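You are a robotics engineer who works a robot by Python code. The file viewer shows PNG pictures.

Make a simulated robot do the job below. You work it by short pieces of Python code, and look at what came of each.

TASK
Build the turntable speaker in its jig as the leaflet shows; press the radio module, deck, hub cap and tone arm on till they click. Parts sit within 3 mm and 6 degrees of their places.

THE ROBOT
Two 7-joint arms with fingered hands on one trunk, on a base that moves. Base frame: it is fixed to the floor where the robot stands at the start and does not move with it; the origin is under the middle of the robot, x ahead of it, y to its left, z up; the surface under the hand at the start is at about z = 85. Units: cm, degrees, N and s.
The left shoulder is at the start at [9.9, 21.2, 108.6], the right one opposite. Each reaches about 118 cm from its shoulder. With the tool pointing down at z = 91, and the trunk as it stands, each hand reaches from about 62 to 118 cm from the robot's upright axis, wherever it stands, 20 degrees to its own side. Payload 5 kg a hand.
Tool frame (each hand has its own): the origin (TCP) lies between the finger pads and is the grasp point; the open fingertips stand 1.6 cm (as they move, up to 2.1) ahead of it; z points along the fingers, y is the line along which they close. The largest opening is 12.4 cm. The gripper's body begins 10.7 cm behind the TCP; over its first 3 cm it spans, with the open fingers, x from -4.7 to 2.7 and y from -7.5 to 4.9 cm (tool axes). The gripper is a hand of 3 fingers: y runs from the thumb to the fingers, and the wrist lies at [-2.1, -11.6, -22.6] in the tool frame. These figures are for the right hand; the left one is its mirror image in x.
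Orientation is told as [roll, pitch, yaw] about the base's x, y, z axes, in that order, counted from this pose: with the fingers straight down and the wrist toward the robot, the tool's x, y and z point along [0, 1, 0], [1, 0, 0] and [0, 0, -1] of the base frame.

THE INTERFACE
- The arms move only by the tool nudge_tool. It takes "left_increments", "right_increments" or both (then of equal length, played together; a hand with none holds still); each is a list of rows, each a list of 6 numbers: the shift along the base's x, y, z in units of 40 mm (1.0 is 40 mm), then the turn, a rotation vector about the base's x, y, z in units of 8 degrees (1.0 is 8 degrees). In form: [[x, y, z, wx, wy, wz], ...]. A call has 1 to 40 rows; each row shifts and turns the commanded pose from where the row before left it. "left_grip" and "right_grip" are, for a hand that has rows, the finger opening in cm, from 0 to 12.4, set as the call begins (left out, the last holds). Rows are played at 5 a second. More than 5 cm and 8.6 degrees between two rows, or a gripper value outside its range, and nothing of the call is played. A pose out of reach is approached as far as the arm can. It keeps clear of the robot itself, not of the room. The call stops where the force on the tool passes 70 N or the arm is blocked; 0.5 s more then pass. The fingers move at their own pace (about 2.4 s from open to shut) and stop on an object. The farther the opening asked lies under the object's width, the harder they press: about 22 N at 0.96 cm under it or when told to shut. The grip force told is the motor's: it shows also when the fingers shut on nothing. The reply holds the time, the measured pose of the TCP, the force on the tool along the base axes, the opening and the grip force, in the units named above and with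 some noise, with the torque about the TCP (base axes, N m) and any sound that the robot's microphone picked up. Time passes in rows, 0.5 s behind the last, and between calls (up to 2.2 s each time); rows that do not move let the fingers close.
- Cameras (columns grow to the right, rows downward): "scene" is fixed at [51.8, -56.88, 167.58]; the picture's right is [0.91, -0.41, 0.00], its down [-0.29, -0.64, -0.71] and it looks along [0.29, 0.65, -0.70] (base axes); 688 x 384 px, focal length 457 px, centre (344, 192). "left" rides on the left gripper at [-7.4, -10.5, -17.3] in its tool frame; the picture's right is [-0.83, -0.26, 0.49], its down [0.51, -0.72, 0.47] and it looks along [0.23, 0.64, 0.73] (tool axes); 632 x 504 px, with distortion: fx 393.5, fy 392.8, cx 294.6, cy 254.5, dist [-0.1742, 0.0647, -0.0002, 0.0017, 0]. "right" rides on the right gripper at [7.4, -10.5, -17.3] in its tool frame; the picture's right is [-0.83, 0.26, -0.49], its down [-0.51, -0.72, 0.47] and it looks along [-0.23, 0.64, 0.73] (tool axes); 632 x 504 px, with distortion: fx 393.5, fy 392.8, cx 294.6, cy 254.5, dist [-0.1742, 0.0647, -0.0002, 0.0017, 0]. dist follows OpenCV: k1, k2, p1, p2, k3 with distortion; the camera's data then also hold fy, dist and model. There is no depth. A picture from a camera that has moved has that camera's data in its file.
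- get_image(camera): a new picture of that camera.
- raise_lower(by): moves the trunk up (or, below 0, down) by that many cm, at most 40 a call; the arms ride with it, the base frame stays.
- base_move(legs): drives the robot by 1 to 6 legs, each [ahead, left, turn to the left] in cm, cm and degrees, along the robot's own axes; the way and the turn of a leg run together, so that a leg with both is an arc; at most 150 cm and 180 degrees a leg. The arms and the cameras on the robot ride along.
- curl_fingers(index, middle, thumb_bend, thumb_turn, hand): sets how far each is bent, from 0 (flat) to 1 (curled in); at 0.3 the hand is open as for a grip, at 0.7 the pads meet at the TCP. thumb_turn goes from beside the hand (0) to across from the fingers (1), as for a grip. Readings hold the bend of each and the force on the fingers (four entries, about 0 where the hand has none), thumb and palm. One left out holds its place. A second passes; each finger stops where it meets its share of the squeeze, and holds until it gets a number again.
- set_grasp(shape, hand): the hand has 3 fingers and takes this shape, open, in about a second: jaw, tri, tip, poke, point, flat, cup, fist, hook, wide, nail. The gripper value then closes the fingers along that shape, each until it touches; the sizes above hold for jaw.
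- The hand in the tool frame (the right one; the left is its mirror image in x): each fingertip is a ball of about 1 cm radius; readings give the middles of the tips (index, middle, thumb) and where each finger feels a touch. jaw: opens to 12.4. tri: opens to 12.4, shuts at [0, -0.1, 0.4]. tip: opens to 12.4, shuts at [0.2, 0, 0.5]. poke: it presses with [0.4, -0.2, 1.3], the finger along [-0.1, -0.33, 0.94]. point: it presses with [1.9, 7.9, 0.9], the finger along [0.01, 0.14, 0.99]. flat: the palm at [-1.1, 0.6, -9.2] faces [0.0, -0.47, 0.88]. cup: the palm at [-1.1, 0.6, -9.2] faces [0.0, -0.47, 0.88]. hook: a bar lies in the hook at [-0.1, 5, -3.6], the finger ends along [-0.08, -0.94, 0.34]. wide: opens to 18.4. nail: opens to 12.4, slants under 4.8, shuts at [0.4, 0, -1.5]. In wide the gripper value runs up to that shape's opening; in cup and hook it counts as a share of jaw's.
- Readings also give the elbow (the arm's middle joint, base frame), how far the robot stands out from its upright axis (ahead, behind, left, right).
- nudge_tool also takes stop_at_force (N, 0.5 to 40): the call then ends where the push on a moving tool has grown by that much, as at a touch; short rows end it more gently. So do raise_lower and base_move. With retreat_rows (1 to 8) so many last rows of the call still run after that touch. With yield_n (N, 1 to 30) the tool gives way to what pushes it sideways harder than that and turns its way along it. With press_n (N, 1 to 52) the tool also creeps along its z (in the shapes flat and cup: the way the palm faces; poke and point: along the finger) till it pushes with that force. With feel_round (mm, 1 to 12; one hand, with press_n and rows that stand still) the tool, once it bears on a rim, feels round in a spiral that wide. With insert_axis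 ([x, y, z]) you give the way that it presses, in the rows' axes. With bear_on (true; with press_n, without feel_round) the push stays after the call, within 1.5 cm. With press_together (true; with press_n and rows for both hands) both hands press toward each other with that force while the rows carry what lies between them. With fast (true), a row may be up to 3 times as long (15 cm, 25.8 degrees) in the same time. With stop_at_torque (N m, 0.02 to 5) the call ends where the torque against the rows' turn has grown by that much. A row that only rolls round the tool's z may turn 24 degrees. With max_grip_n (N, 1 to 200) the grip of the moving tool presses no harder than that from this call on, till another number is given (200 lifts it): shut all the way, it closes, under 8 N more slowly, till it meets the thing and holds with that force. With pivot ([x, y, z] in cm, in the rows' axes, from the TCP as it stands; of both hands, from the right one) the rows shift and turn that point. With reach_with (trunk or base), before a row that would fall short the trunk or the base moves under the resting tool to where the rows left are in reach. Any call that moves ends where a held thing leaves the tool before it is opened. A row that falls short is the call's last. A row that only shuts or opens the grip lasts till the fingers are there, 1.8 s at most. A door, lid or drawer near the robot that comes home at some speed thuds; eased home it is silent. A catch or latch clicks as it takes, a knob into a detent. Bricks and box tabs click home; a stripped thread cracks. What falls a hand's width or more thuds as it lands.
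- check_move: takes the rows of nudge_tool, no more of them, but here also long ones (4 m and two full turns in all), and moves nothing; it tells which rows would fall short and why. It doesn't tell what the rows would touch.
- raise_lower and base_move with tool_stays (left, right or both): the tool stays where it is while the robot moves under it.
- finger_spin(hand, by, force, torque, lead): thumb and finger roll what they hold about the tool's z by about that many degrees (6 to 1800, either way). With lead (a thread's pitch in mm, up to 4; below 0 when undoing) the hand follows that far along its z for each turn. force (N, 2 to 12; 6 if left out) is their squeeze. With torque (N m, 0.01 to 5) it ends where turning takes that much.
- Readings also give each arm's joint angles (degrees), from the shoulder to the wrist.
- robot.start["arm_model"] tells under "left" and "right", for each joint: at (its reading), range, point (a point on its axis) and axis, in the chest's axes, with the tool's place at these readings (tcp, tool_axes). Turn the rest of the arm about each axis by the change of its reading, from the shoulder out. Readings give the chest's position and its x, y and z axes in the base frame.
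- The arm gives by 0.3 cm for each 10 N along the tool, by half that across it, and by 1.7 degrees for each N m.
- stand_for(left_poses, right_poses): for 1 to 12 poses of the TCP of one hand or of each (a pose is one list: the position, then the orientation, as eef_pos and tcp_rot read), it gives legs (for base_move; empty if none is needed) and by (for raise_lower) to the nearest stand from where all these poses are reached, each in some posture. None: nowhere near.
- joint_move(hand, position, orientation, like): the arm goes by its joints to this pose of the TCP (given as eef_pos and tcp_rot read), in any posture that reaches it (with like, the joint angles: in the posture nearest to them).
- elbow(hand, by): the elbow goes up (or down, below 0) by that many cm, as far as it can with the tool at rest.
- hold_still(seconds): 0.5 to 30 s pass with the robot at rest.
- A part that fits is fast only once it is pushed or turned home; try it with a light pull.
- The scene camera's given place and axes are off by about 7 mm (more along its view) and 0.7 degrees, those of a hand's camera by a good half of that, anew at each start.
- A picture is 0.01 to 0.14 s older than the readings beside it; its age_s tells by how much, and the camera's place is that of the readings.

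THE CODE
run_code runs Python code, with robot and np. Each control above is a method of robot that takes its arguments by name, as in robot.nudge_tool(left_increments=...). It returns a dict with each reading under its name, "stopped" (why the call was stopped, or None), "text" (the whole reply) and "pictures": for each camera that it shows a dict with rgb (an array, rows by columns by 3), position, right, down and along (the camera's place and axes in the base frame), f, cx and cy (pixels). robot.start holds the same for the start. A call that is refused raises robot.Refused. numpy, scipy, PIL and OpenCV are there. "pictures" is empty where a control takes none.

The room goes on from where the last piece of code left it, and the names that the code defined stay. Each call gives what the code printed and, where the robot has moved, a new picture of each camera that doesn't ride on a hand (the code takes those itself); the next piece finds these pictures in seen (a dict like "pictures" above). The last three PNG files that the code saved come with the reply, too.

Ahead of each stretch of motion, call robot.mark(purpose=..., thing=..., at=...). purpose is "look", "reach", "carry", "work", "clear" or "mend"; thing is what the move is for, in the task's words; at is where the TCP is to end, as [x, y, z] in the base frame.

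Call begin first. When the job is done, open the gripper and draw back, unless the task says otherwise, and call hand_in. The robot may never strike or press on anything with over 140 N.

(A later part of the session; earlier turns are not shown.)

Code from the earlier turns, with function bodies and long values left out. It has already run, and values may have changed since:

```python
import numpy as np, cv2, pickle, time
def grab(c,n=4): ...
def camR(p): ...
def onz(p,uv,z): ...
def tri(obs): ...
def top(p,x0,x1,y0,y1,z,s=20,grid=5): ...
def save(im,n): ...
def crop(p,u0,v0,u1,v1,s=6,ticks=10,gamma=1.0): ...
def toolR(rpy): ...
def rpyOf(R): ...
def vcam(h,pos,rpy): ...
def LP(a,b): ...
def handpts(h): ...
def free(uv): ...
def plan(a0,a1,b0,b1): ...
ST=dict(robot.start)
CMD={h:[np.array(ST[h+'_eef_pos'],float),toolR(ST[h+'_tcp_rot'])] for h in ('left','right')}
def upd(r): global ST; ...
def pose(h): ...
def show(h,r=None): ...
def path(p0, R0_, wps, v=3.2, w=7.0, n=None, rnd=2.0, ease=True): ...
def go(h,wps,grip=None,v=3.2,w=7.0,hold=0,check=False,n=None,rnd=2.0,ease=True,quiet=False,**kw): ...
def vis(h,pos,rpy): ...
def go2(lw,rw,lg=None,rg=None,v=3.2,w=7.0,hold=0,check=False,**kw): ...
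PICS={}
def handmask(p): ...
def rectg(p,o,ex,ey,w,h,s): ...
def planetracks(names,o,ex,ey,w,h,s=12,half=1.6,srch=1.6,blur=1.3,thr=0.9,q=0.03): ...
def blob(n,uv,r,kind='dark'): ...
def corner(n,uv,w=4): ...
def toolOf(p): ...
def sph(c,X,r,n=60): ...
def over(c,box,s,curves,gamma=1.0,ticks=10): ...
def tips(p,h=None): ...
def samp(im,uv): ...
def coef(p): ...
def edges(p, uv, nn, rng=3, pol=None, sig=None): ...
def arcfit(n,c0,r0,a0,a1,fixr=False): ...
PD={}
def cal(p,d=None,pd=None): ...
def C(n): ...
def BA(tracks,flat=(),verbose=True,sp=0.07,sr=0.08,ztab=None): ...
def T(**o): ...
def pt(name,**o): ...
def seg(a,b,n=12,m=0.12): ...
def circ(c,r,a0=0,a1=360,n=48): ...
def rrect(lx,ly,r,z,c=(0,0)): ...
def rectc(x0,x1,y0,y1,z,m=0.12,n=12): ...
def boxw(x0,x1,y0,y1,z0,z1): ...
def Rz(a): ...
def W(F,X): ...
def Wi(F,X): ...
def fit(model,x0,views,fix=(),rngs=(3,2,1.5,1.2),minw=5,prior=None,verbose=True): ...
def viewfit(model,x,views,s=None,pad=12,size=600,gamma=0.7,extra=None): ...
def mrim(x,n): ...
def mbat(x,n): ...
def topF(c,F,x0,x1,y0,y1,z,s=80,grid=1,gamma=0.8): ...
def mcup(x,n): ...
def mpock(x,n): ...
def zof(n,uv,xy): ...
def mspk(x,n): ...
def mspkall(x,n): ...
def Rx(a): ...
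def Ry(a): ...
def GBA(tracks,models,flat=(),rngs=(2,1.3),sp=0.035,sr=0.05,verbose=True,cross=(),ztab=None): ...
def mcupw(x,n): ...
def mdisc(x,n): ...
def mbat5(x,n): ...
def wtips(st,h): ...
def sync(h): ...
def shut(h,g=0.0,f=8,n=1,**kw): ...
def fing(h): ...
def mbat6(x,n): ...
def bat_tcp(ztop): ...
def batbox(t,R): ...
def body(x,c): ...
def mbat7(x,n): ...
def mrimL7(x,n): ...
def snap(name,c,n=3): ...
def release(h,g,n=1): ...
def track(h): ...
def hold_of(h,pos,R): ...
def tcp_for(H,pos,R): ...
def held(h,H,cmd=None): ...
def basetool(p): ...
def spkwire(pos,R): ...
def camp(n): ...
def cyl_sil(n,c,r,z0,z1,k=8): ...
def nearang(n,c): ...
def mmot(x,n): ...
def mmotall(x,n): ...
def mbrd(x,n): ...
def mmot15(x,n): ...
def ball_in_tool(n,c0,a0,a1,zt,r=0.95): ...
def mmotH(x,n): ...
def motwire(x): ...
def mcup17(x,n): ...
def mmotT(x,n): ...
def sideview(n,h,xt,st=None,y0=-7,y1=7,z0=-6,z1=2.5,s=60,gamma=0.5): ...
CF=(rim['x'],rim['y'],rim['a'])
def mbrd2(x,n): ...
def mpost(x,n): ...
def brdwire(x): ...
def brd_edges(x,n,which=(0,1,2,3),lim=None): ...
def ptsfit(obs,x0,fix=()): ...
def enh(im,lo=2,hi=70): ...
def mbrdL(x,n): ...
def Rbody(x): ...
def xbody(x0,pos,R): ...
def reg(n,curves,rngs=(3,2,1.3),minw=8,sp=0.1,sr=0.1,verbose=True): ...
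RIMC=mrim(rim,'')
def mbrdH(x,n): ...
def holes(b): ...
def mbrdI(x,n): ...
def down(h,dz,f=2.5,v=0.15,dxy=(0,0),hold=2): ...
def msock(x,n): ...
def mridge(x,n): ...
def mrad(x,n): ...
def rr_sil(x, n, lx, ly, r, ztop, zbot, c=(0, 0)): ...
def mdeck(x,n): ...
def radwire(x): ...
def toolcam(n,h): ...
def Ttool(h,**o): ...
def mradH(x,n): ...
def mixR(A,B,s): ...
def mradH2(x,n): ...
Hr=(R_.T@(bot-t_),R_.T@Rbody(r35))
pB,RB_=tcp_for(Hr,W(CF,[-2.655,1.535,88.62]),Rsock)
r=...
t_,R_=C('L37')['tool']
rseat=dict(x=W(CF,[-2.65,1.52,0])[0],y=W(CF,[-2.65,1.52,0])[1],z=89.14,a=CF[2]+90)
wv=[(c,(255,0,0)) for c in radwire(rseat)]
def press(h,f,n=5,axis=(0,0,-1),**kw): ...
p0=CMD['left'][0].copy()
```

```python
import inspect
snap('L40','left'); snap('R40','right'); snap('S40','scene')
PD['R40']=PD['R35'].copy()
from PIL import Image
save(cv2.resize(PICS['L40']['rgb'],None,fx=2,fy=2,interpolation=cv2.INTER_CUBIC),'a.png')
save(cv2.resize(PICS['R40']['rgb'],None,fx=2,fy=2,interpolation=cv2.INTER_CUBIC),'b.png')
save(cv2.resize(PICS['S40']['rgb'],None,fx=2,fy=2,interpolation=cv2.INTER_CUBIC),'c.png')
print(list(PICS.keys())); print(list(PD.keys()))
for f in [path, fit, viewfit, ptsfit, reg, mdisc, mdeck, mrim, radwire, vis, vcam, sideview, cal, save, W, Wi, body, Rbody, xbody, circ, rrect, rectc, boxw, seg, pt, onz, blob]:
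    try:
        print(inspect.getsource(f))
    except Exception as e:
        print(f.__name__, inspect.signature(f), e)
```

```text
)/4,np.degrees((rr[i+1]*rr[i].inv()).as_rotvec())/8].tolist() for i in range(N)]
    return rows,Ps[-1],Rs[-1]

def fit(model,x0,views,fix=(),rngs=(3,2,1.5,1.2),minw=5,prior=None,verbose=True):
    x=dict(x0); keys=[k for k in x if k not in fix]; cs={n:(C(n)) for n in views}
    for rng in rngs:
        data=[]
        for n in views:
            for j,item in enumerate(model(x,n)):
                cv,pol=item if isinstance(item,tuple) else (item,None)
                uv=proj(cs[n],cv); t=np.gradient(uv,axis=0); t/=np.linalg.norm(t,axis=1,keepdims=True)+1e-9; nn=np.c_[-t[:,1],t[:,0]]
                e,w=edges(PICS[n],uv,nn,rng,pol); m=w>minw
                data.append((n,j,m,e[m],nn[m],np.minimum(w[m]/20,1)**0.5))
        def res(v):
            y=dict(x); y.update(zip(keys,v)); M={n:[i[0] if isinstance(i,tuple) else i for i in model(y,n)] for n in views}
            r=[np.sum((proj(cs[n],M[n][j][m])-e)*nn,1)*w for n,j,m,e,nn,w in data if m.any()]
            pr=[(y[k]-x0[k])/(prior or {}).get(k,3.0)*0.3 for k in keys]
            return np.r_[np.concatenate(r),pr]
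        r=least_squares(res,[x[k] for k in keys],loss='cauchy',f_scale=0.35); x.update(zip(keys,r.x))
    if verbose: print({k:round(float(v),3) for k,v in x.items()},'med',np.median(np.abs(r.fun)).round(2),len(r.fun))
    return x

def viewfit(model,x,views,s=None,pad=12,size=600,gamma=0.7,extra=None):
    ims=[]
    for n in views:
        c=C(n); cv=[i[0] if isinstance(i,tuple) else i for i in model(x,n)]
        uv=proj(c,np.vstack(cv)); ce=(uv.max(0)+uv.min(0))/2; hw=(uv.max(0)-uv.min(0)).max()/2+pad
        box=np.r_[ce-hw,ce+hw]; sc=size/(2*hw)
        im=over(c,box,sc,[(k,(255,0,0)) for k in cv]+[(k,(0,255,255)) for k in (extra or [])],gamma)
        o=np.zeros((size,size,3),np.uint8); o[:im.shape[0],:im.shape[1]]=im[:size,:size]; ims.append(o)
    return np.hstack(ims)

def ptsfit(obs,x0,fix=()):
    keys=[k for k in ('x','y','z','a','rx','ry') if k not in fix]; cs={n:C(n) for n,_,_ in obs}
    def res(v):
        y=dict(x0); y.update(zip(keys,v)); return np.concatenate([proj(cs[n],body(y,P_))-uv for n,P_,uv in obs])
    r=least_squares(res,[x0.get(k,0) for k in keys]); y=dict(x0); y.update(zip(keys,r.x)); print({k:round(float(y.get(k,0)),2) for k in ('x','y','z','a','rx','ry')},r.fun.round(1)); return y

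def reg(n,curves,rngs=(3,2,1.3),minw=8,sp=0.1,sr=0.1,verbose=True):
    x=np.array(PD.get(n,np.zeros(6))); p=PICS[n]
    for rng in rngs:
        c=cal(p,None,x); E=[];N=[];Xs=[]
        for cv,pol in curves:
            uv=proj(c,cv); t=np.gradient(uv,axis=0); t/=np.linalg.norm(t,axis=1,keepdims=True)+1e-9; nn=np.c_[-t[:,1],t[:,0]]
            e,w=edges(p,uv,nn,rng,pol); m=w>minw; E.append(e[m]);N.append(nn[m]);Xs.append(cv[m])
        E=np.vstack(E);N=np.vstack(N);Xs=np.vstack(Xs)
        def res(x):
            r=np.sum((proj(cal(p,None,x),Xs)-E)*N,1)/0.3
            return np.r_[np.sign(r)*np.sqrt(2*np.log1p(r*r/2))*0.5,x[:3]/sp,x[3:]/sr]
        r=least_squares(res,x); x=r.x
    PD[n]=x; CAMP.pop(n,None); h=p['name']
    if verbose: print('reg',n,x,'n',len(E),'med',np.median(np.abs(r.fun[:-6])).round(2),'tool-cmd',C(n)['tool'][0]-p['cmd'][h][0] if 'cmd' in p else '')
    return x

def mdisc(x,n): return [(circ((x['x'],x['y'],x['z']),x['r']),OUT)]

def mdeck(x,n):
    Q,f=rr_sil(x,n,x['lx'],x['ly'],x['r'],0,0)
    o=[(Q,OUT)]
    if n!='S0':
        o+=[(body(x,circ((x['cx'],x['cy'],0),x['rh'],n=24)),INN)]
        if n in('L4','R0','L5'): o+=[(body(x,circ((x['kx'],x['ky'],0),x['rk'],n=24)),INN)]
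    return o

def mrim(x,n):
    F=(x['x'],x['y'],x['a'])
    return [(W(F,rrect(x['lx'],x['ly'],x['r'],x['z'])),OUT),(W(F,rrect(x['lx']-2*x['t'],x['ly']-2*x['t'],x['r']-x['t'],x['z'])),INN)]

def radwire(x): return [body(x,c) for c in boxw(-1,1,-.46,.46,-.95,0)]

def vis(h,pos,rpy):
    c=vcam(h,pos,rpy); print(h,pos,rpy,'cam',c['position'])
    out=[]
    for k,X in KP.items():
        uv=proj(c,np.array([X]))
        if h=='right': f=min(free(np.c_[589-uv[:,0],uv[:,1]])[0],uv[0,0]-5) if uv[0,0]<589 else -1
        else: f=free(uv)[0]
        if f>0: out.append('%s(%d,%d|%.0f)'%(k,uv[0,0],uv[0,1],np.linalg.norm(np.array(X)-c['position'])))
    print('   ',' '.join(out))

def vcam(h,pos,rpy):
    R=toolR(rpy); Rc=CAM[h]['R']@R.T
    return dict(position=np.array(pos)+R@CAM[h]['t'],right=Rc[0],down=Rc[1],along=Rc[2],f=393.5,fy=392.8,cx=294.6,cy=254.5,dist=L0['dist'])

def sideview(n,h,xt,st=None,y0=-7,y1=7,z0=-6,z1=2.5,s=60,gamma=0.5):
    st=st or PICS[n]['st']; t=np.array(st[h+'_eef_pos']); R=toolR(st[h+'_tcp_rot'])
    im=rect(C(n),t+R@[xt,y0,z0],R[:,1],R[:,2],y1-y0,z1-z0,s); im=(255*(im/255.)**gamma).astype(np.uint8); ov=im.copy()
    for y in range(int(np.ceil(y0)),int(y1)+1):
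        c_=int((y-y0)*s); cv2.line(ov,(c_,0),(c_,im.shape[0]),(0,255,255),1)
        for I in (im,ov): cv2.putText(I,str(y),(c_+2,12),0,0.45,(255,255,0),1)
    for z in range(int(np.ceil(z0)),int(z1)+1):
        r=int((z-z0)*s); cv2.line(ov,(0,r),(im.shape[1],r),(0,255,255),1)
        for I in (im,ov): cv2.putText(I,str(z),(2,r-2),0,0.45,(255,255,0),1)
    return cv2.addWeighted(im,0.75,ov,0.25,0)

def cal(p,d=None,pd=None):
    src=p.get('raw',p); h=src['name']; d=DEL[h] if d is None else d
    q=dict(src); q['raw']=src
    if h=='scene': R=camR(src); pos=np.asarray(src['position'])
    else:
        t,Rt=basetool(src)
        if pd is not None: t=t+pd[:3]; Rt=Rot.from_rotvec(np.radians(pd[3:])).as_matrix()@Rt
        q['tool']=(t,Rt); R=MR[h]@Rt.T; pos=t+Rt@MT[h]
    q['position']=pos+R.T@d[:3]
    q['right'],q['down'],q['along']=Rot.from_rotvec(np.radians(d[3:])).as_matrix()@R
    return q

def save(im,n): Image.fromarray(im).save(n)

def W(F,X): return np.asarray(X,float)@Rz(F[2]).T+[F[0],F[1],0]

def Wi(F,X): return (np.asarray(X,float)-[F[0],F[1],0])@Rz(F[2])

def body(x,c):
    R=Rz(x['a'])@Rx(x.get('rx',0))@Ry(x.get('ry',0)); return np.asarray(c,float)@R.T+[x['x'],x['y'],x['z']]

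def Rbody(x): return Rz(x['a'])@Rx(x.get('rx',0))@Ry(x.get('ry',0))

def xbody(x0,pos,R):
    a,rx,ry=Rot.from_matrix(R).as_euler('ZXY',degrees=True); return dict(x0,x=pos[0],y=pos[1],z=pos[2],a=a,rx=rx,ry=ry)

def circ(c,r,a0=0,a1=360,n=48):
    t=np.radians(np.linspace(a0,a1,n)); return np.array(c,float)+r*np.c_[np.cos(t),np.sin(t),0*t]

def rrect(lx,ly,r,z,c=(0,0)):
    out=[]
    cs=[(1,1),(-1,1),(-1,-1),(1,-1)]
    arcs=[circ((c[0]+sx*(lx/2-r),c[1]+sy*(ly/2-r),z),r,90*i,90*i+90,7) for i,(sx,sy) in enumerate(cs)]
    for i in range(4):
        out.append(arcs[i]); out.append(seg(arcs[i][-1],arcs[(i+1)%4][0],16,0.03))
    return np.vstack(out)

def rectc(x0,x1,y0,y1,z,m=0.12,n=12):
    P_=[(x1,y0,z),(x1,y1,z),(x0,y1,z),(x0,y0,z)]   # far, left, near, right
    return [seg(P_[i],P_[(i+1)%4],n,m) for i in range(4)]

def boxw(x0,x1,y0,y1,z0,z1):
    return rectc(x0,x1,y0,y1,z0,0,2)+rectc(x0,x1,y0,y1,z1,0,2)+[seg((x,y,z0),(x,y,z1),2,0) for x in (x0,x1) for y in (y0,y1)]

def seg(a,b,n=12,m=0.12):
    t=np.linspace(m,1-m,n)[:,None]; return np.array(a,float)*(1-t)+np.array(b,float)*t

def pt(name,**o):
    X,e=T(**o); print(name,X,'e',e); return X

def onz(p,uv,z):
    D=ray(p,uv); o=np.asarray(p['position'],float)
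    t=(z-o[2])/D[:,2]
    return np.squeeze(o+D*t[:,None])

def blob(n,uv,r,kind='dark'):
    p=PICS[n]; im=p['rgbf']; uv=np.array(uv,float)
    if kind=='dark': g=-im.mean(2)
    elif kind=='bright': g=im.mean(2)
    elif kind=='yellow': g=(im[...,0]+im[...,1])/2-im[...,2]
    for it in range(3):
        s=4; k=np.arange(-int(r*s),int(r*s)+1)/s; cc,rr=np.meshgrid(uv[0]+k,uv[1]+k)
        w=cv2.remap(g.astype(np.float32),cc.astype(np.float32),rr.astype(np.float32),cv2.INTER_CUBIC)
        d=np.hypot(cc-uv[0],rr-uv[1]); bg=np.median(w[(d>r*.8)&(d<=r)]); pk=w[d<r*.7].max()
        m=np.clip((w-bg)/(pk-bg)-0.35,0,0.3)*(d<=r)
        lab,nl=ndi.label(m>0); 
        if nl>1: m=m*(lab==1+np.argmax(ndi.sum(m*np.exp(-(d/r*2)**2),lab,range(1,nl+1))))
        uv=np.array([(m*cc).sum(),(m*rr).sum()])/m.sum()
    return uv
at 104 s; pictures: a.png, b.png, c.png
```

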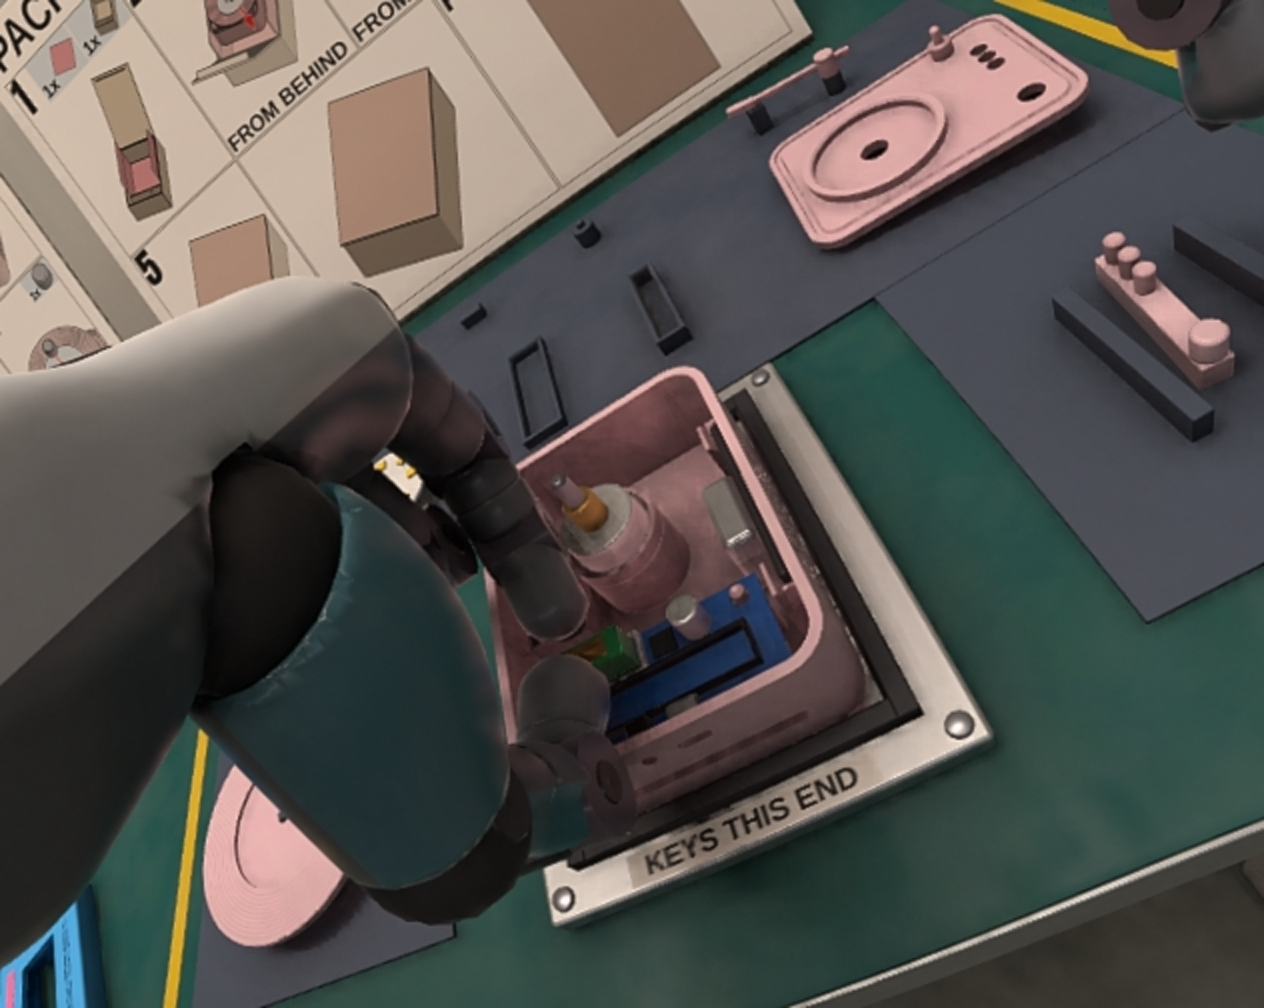

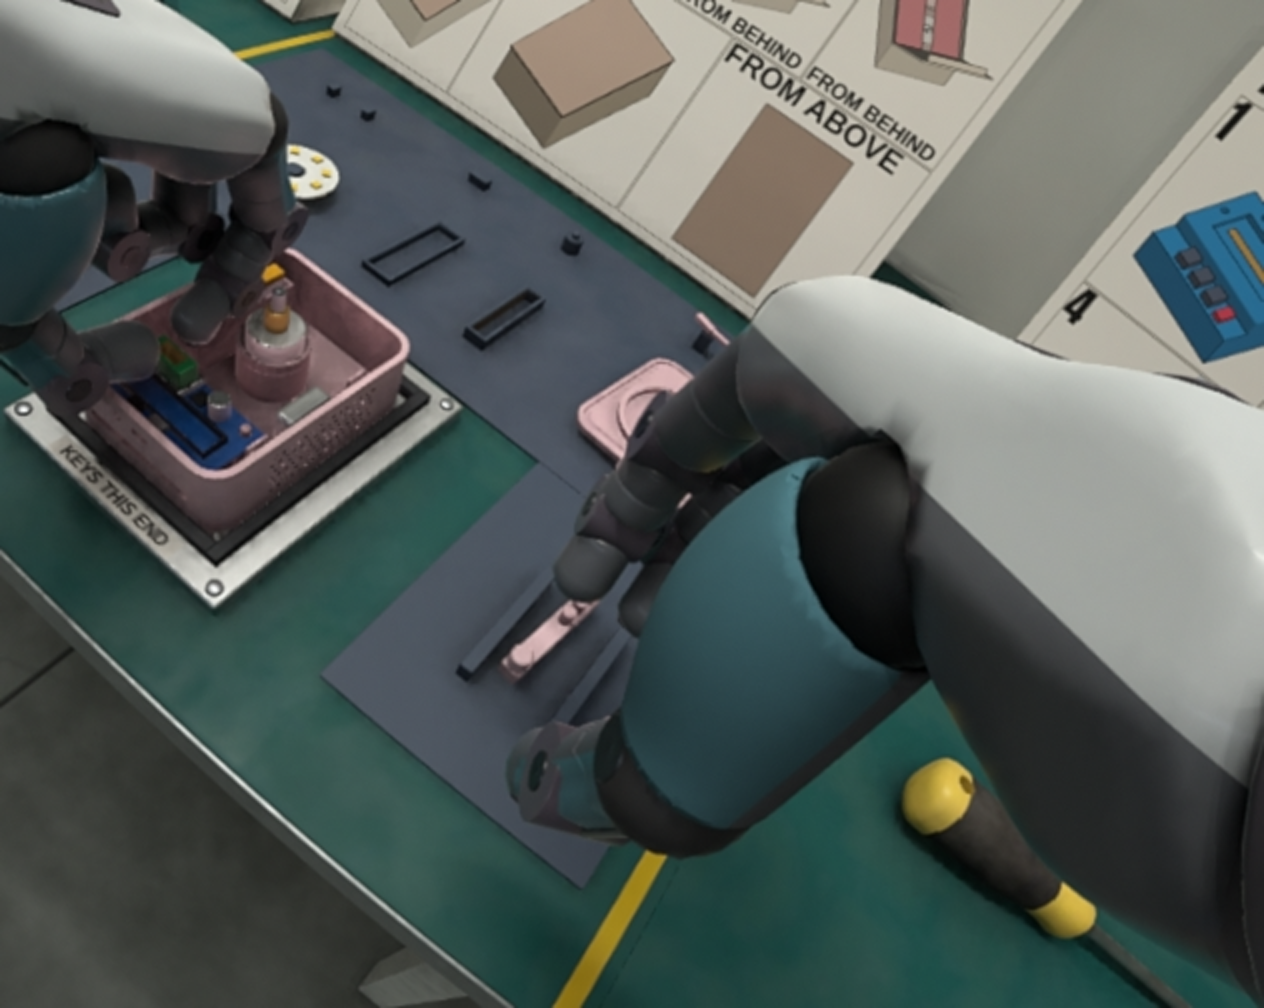

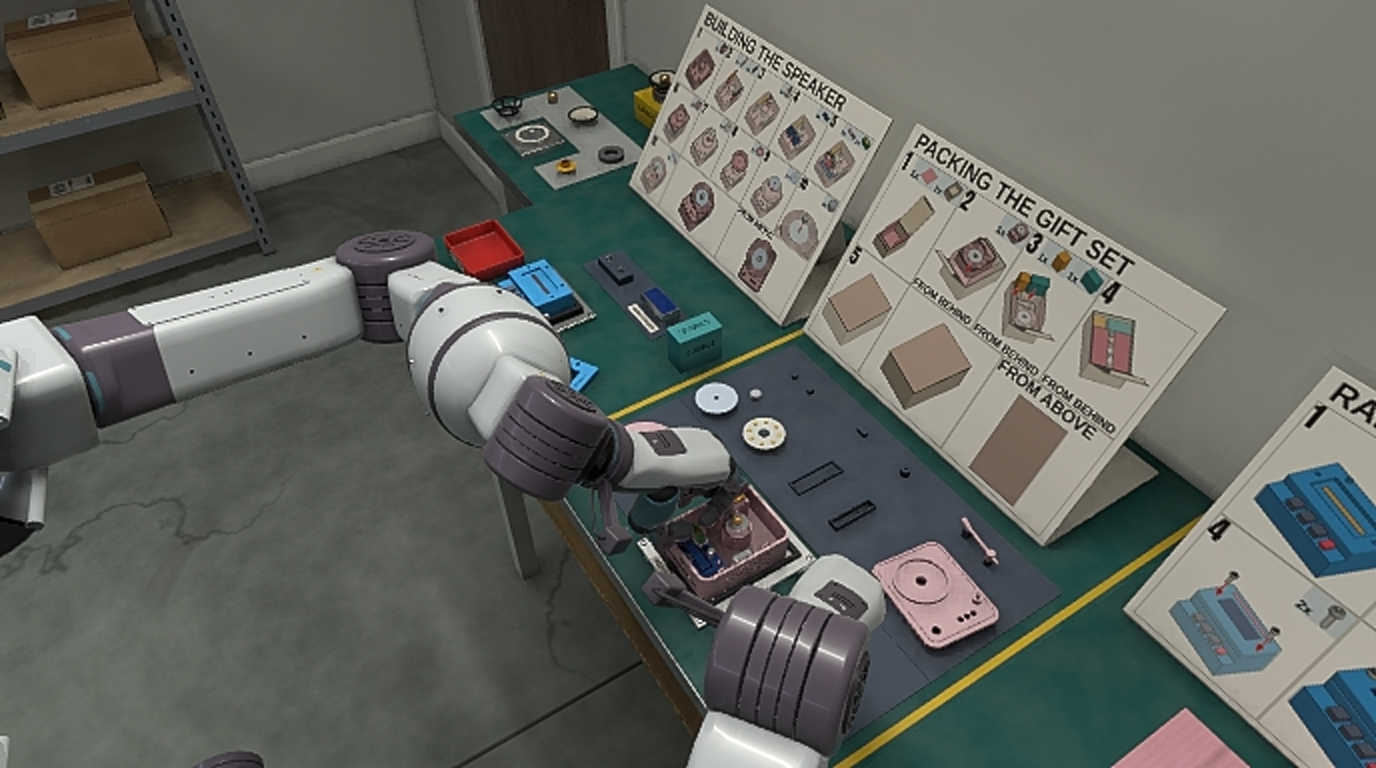

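```python
rad=W(CF,[-2.65,1.52,89.43]); print(rad)
Rp=toolR([0,0,10])
ball=np.array([-0.4,-0.2,1.3])
tgt=rad+[0,0,1.7]-Rp@ball-[0.12,0.05,0]; print(tgt)
robot.mark(purpose='reach',thing='radio module',at=(rad-Rp@ball).tolist())
p0=CMD['left'][0].copy()
go('left',[(p0+[0,0,1.6],None),(tgt,Rp)],v=1.2,rnd=1.0)
r=upd(robot.set_grasp(shape='poke',hand='left')); show('left'); fing('left'); print(ST['left_bend'])
snap('L41','left'); snap('R41','right'); PD['R41']=PD['R35'].copy()
save(crop(PICS['L41'],150,150,480,450,4,20,0.7),'a.png')
save(crop(PICS['R41'],0,80,260,320,5,20,0.7),'b.png')
```

```text
[75.1  -4.25 89.43]
[75.11 -3.87 92.43]
t 105.2 left pos [75.33, -3.77, 92.04] rot [-0.2, -0.1, 10.3] F [-0.1, 0.1, 0.2] T [-0.02, -0.02, -0.02] w 0.98 g 0.0 stop None
    left joints allow a turn about the tool's z of: [240.0, -120.0]
t 106.8 left pos [75.3, -3.76, 92.05] rot [-0.2, -0.2, 10.2] F [-0.1, 0.4, 0.5] T [0.02, -0.01, -0.03] w 0.0 g 0.0 stop None
   tips [[-0.29, 0.98, 0.56], [1.31, -0.36, -5.36], [-1.5, 0.03, -4.41]] ff [0.1, 0.0, 0.0, 0.1, 0.1, 0.0] world [[76.32, -3.87, 91.49], [74.69, -2.52, 97.4], [75.58, -5.22, 96.47]]
[0.64, 0.91, 1.0, 0.93]
at 107 s; pictures: scene, a.png, b.png
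```

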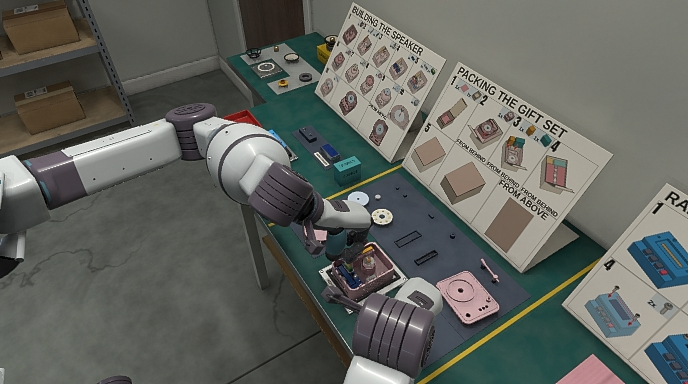

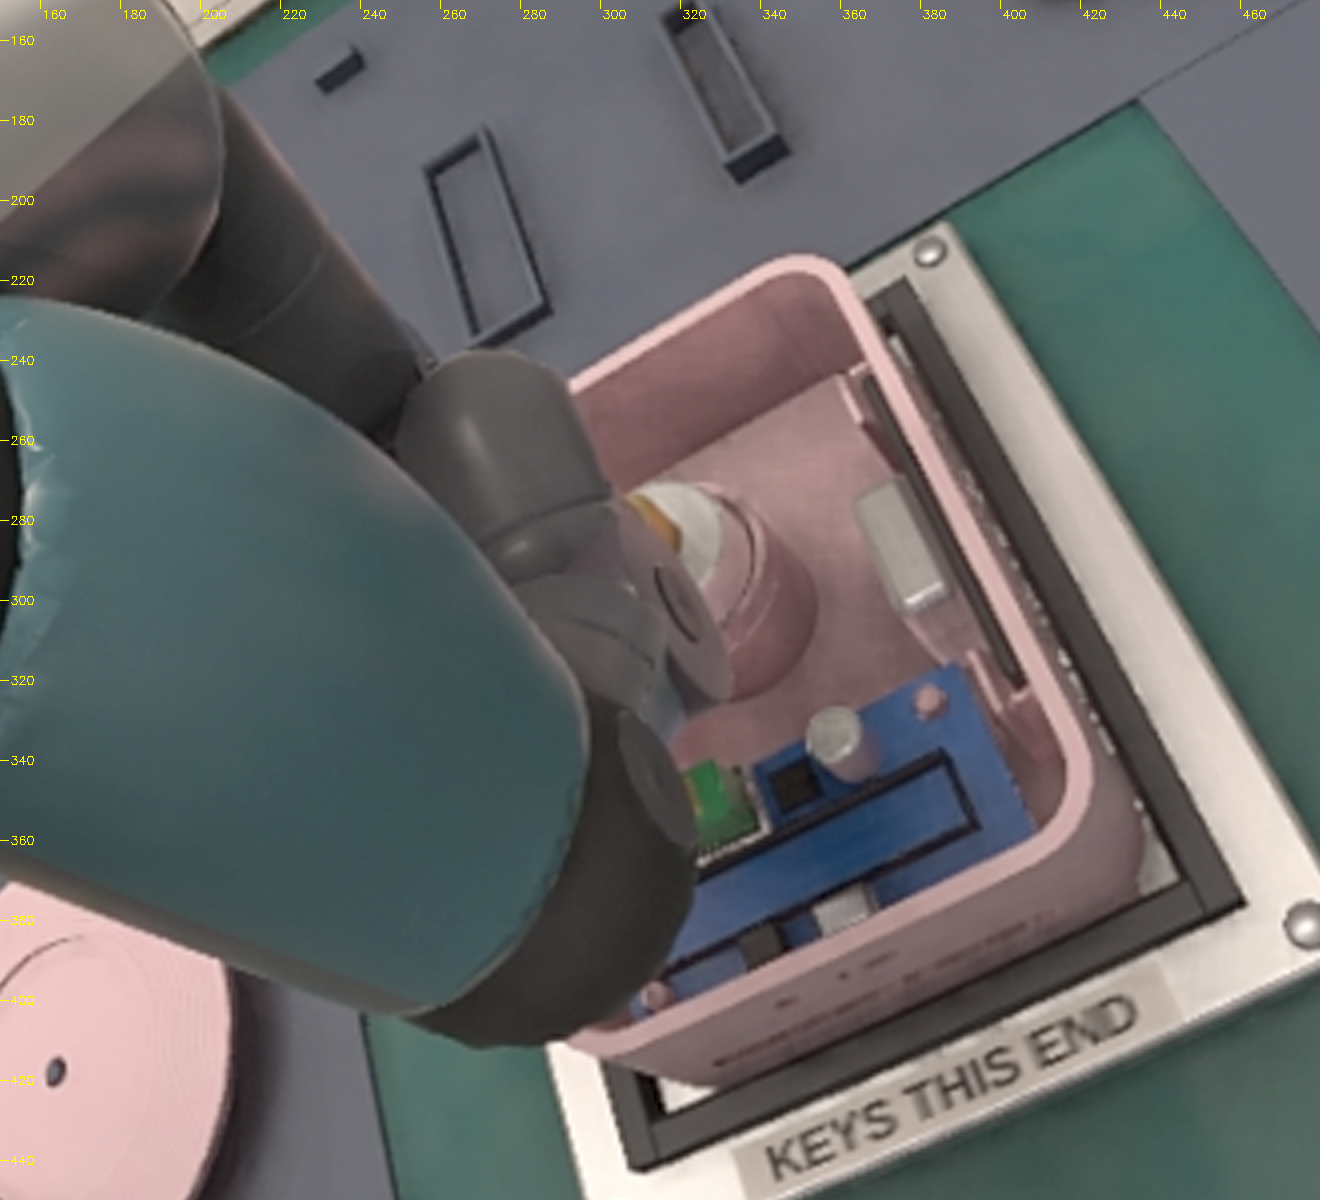

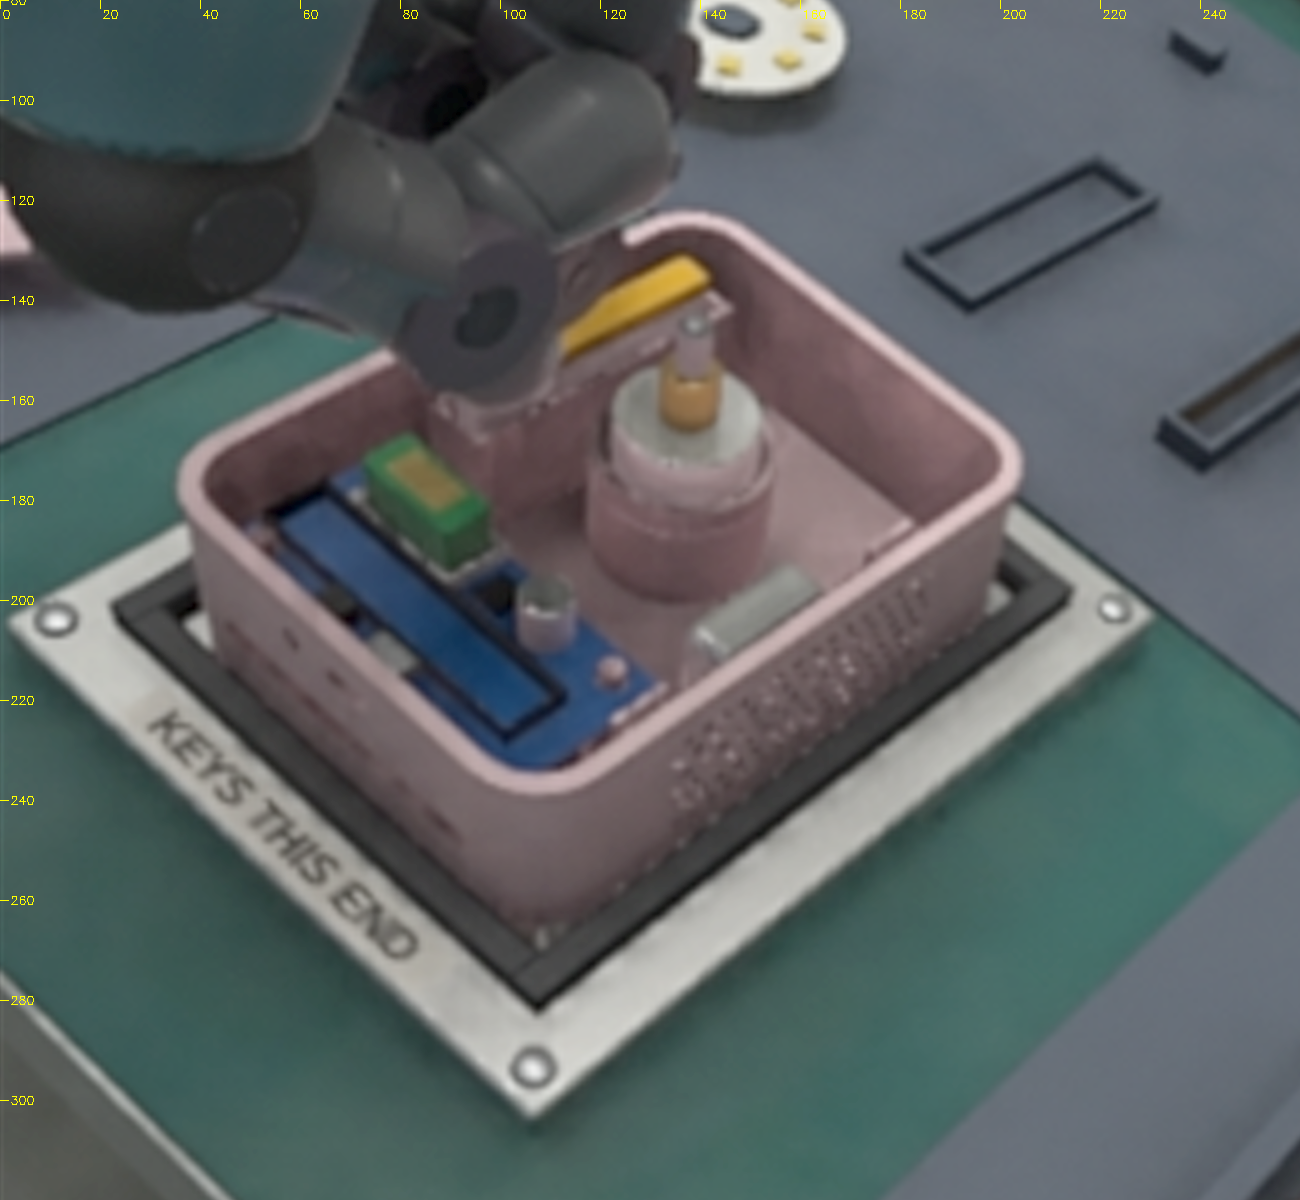

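```python
r=robot.get_image(camera='left'); print({k:v for k,v in r.items() if k!='pictures'}.keys()); print(r['text'])
print(rseat)
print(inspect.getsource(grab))
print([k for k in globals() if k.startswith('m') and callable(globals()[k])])
```

```text
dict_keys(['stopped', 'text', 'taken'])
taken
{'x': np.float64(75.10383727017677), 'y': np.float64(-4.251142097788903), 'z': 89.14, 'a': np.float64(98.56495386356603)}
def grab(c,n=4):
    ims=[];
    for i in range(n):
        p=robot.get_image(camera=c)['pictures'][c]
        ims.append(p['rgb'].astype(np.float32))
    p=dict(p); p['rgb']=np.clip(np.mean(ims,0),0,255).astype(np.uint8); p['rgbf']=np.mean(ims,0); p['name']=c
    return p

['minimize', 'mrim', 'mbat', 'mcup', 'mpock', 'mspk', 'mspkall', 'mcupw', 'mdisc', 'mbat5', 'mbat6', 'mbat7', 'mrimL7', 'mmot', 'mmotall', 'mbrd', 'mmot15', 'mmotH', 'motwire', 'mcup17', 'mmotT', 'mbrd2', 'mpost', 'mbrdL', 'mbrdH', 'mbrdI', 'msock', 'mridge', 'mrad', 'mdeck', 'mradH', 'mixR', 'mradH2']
at 107 s; pictures: none, as the robot has not moved
```

```python
r=upd(robot.hold_still(seconds=0.5)); show('left'); fing('left'); print(ST['left_bend'])
snap('L42','left'); snap('R42','right'); PD['R42']=PD['R35'].copy()
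reg('L42',RIMC,minw=5) if False else None
rr=dict(rseat,z=89.43)
ims=[over(C('R42'),np.array([55,150,115,210]),11,[(c,(255,0,0)) for c in radwire(rr)],0.7), over(C('R42'),np.array([55,150,115,210]),11,[],0.7)]
save(np.hstack(ims),'a.png')
save(crop(PICS['R42'],0,40,260,280,5,20,0.7),'b.png')
```

```text
t 107.3 left pos [75.3, -3.77, 92.02] rot [-0.2, -0.1, 10.3] F [0.2, 0.6, 0.1] T [0.01, 0.0, 0.02] w 0.0 g 0.1 stop None
   tips [[-0.4, 0.29, 0.51], [1.31, -0.38, -5.58], [-1.01, -0.36, -4.86]] ff [0.1, 0.0, 0.0, 0.0, 0.1, 0.0] world [[75.66, -4.11, 91.51], [74.68, -2.53, 97.59], [75.12, -4.81, 96.88]]
[0.7, 0.93, 1.0, 1.0]
at 107 s; pictures: scene, a.png, b.png
```

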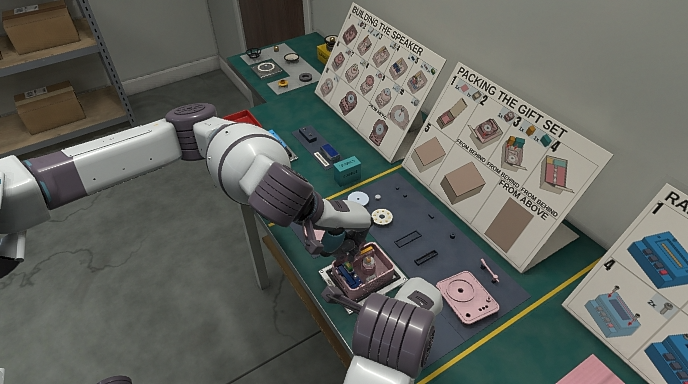

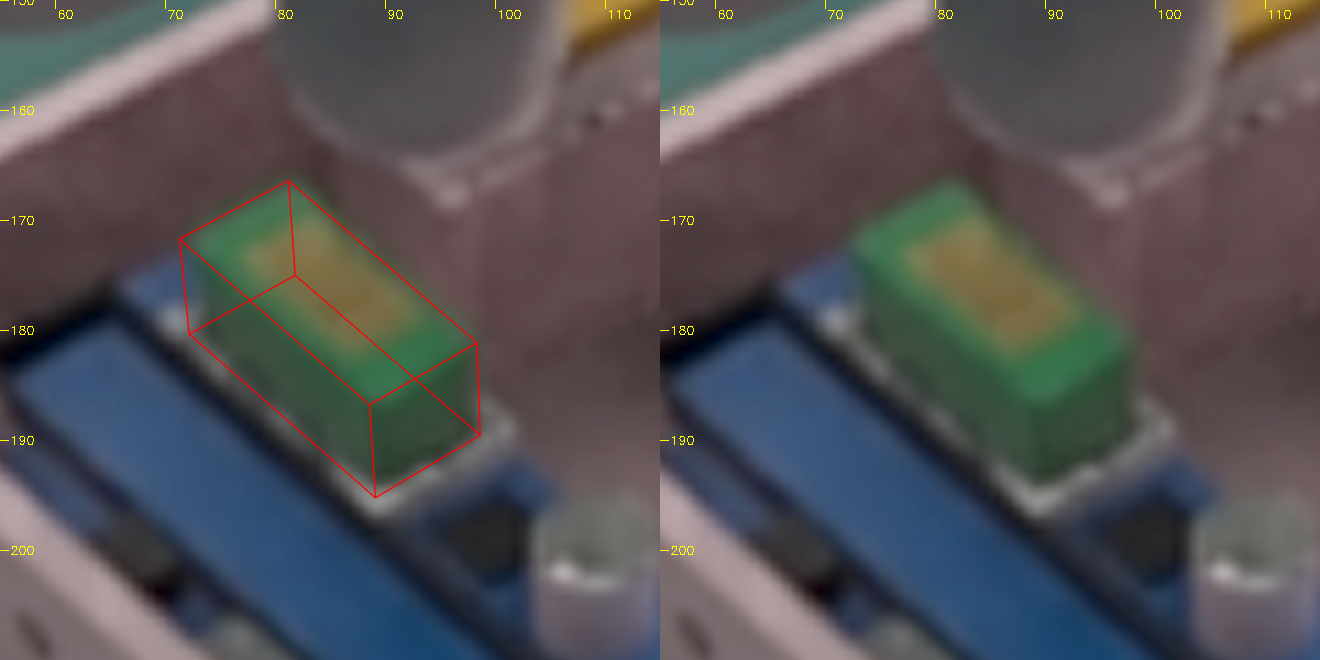

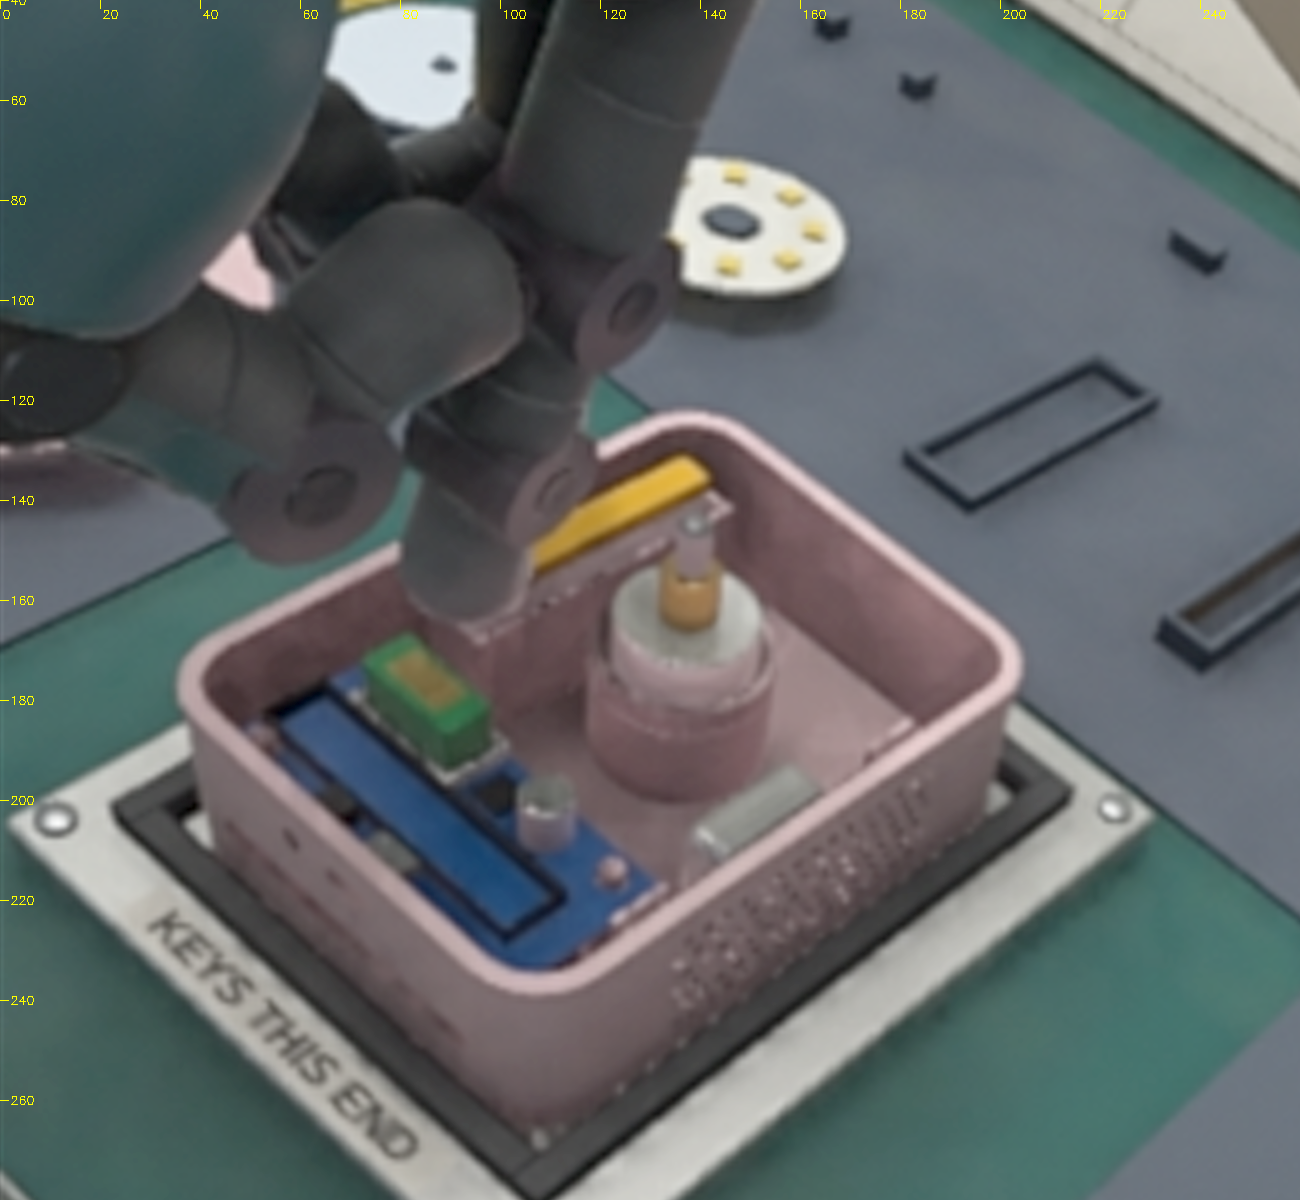

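```python
CMD['left'][0]=np.array([75.28,-3.79,92.05])
ballc=np.array([-0.4,0.29,0.51])
Rp=Rz(10)@Ry(-12)@toolR([0,0,0])
t1=rad+[-0.02,0,0.93+0.45]-Rp@ballc; print(t1, rpyOf(Rp))
robot.mark(purpose='work',thing='radio module',at=(t1-[0,0,0.75]).tolist())
go('left',[(t1,Rp)],v=0.6,w=3.5,hold=1); fing('left'); track('left')
snap('R43','right'); PD['R43']=PD['R35'].copy()
bc=wtips(ST,'left')[0]
c=C('R43'); d=bc-c['position']; d/=np.linalg.norm(d); e1=np.cross(d,[0,0,1]); e1/=np.linalg.norm(e1); e2=np.cross(d,e1)
tt=np.linspace(0,2*np.pi,40); ring=bc+0.93*(np.outer(np.cos(tt),e1)+np.outer(np.sin(tt),e2))
save(over(c,np.array([40,120,140,220]),10,[(k,(255,0,0)) for k in radwire(rr)]+[(ring,(0,255,255))],0.7),'a.png')
```

```text
[74.63 -3.92 91.25] [  0. -12.  10.]
t 108.9 left pos [74.58, -3.86, 91.12] rot [-0.1, -12.3, 10.2] F [-0.1, 0.7, -0.2] T [0.02, 0.02, -0.01] w 0.0 g 0.0 stop None
    left joints allow a turn about the tool's z of: [250.0, -80.0]
   tips [[-0.41, 0.15, 0.43], [1.35, -0.46, -5.68], [-0.97, -0.46, -4.98]] ff [0.0, 0.0, 0.0, 0.1, 0.1, 0.0] world [[74.89, -4.22, 90.73], [72.71, -2.82, 96.57], [73.26, -5.07, 95.89]]
   meas-cmd [-0.05  0.06 -0.13] mean [-0.07  0.04 -0.07] rot err [-0.04 -0.31  0.18]
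at 109 s; pictures: scene, a.png
```

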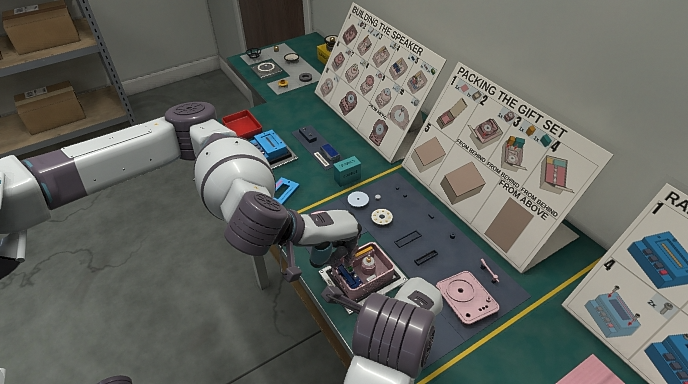

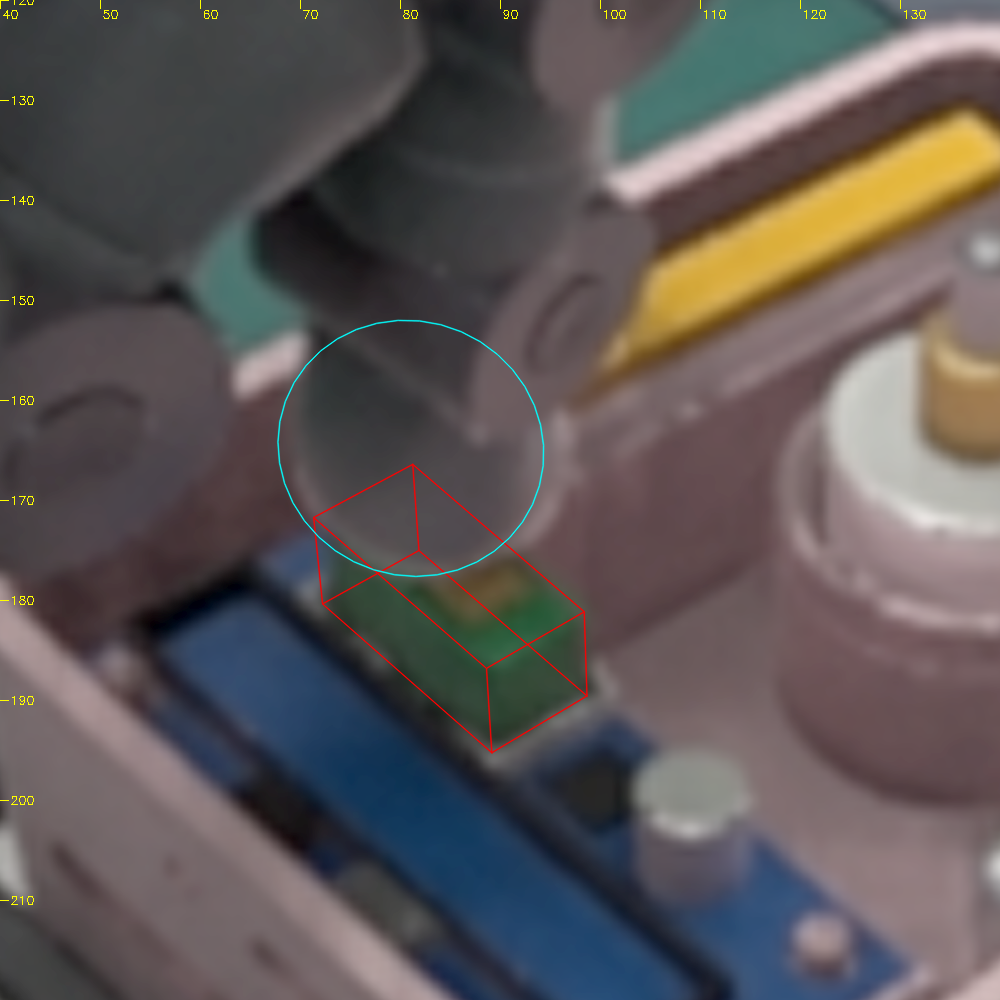

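```python
down('left',0.65,f=3,v=0.2,dxy=(0.06,0),hold=0); fing('left'); print(ST['left_touch'])
r=press('left',14,n=6); print(ST['left_touch'], ST['left_mean force'])
snap('R44','right'); PD['R44']=PD['R35'].copy()
c=C('R44')
save(np.hstack([over(c,np.array([50,140,120,210]),10,[(k,(255,0,0)) for k in radwire(rr)],0.7),over(c,np.array([50,140,120,210]),10,[(k,(255,0,0)) for k in radwire(rseat)],0.7)]),'a.png')
```

```text
t 110.2 left pos [74.74, -3.83, 90.71] rot [-0.1, -12.3, 10.2] F [-0.2, 0.5, 1.7] T [-0.02, -0.02, 0.03] w 0.0 g 0.0 stop None
    left joints allow a turn about the tool's z of: [250.0, -80.0]
   went down 0.54 by cmd; 0.41 by readings
   tips [[-0.41, 0.15, 0.43], [1.35, -0.46, -5.68], [-0.97, -0.46, -4.98]] ff [1.5, 0.0, 0.0, 0.0, 0.1, 0.0] world [[75.05, -4.19, 90.32], [72.87, -2.79, 96.16], [73.42, -5.04, 95.48]]
[[-0.31, 0.33, 1.25], None, None]
t 112.0 left pos [74.8, -3.9, 90.34] rot [-0.1, -12.6, 10.3] F [0.2, 0.4, 9.5] T [-0.02, -0.07, 0.01] w 0.0 g 0.0 stop None
    left joints allow a turn about the tool's z of: [260.0, -80.0] | heard: snap
   tips [[-0.53, 0.06, 0.39], [1.35, -0.46, -5.68], [-0.97, -0.46, -4.98]] ff [11.7, 0.0, 0.0, 0.0, 0.0, 0.0] world [[75.04, -4.4, 89.97], [72.9, -2.86, 95.78], [73.46, -5.12, 95.1]]
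   moved [ 0.06 -0.07 -0.37]
[[-0.3, -0.01, 1.06], None, None] [1.25, 0.47, 10.7]
at 112 s; pictures: scene, a.png
```

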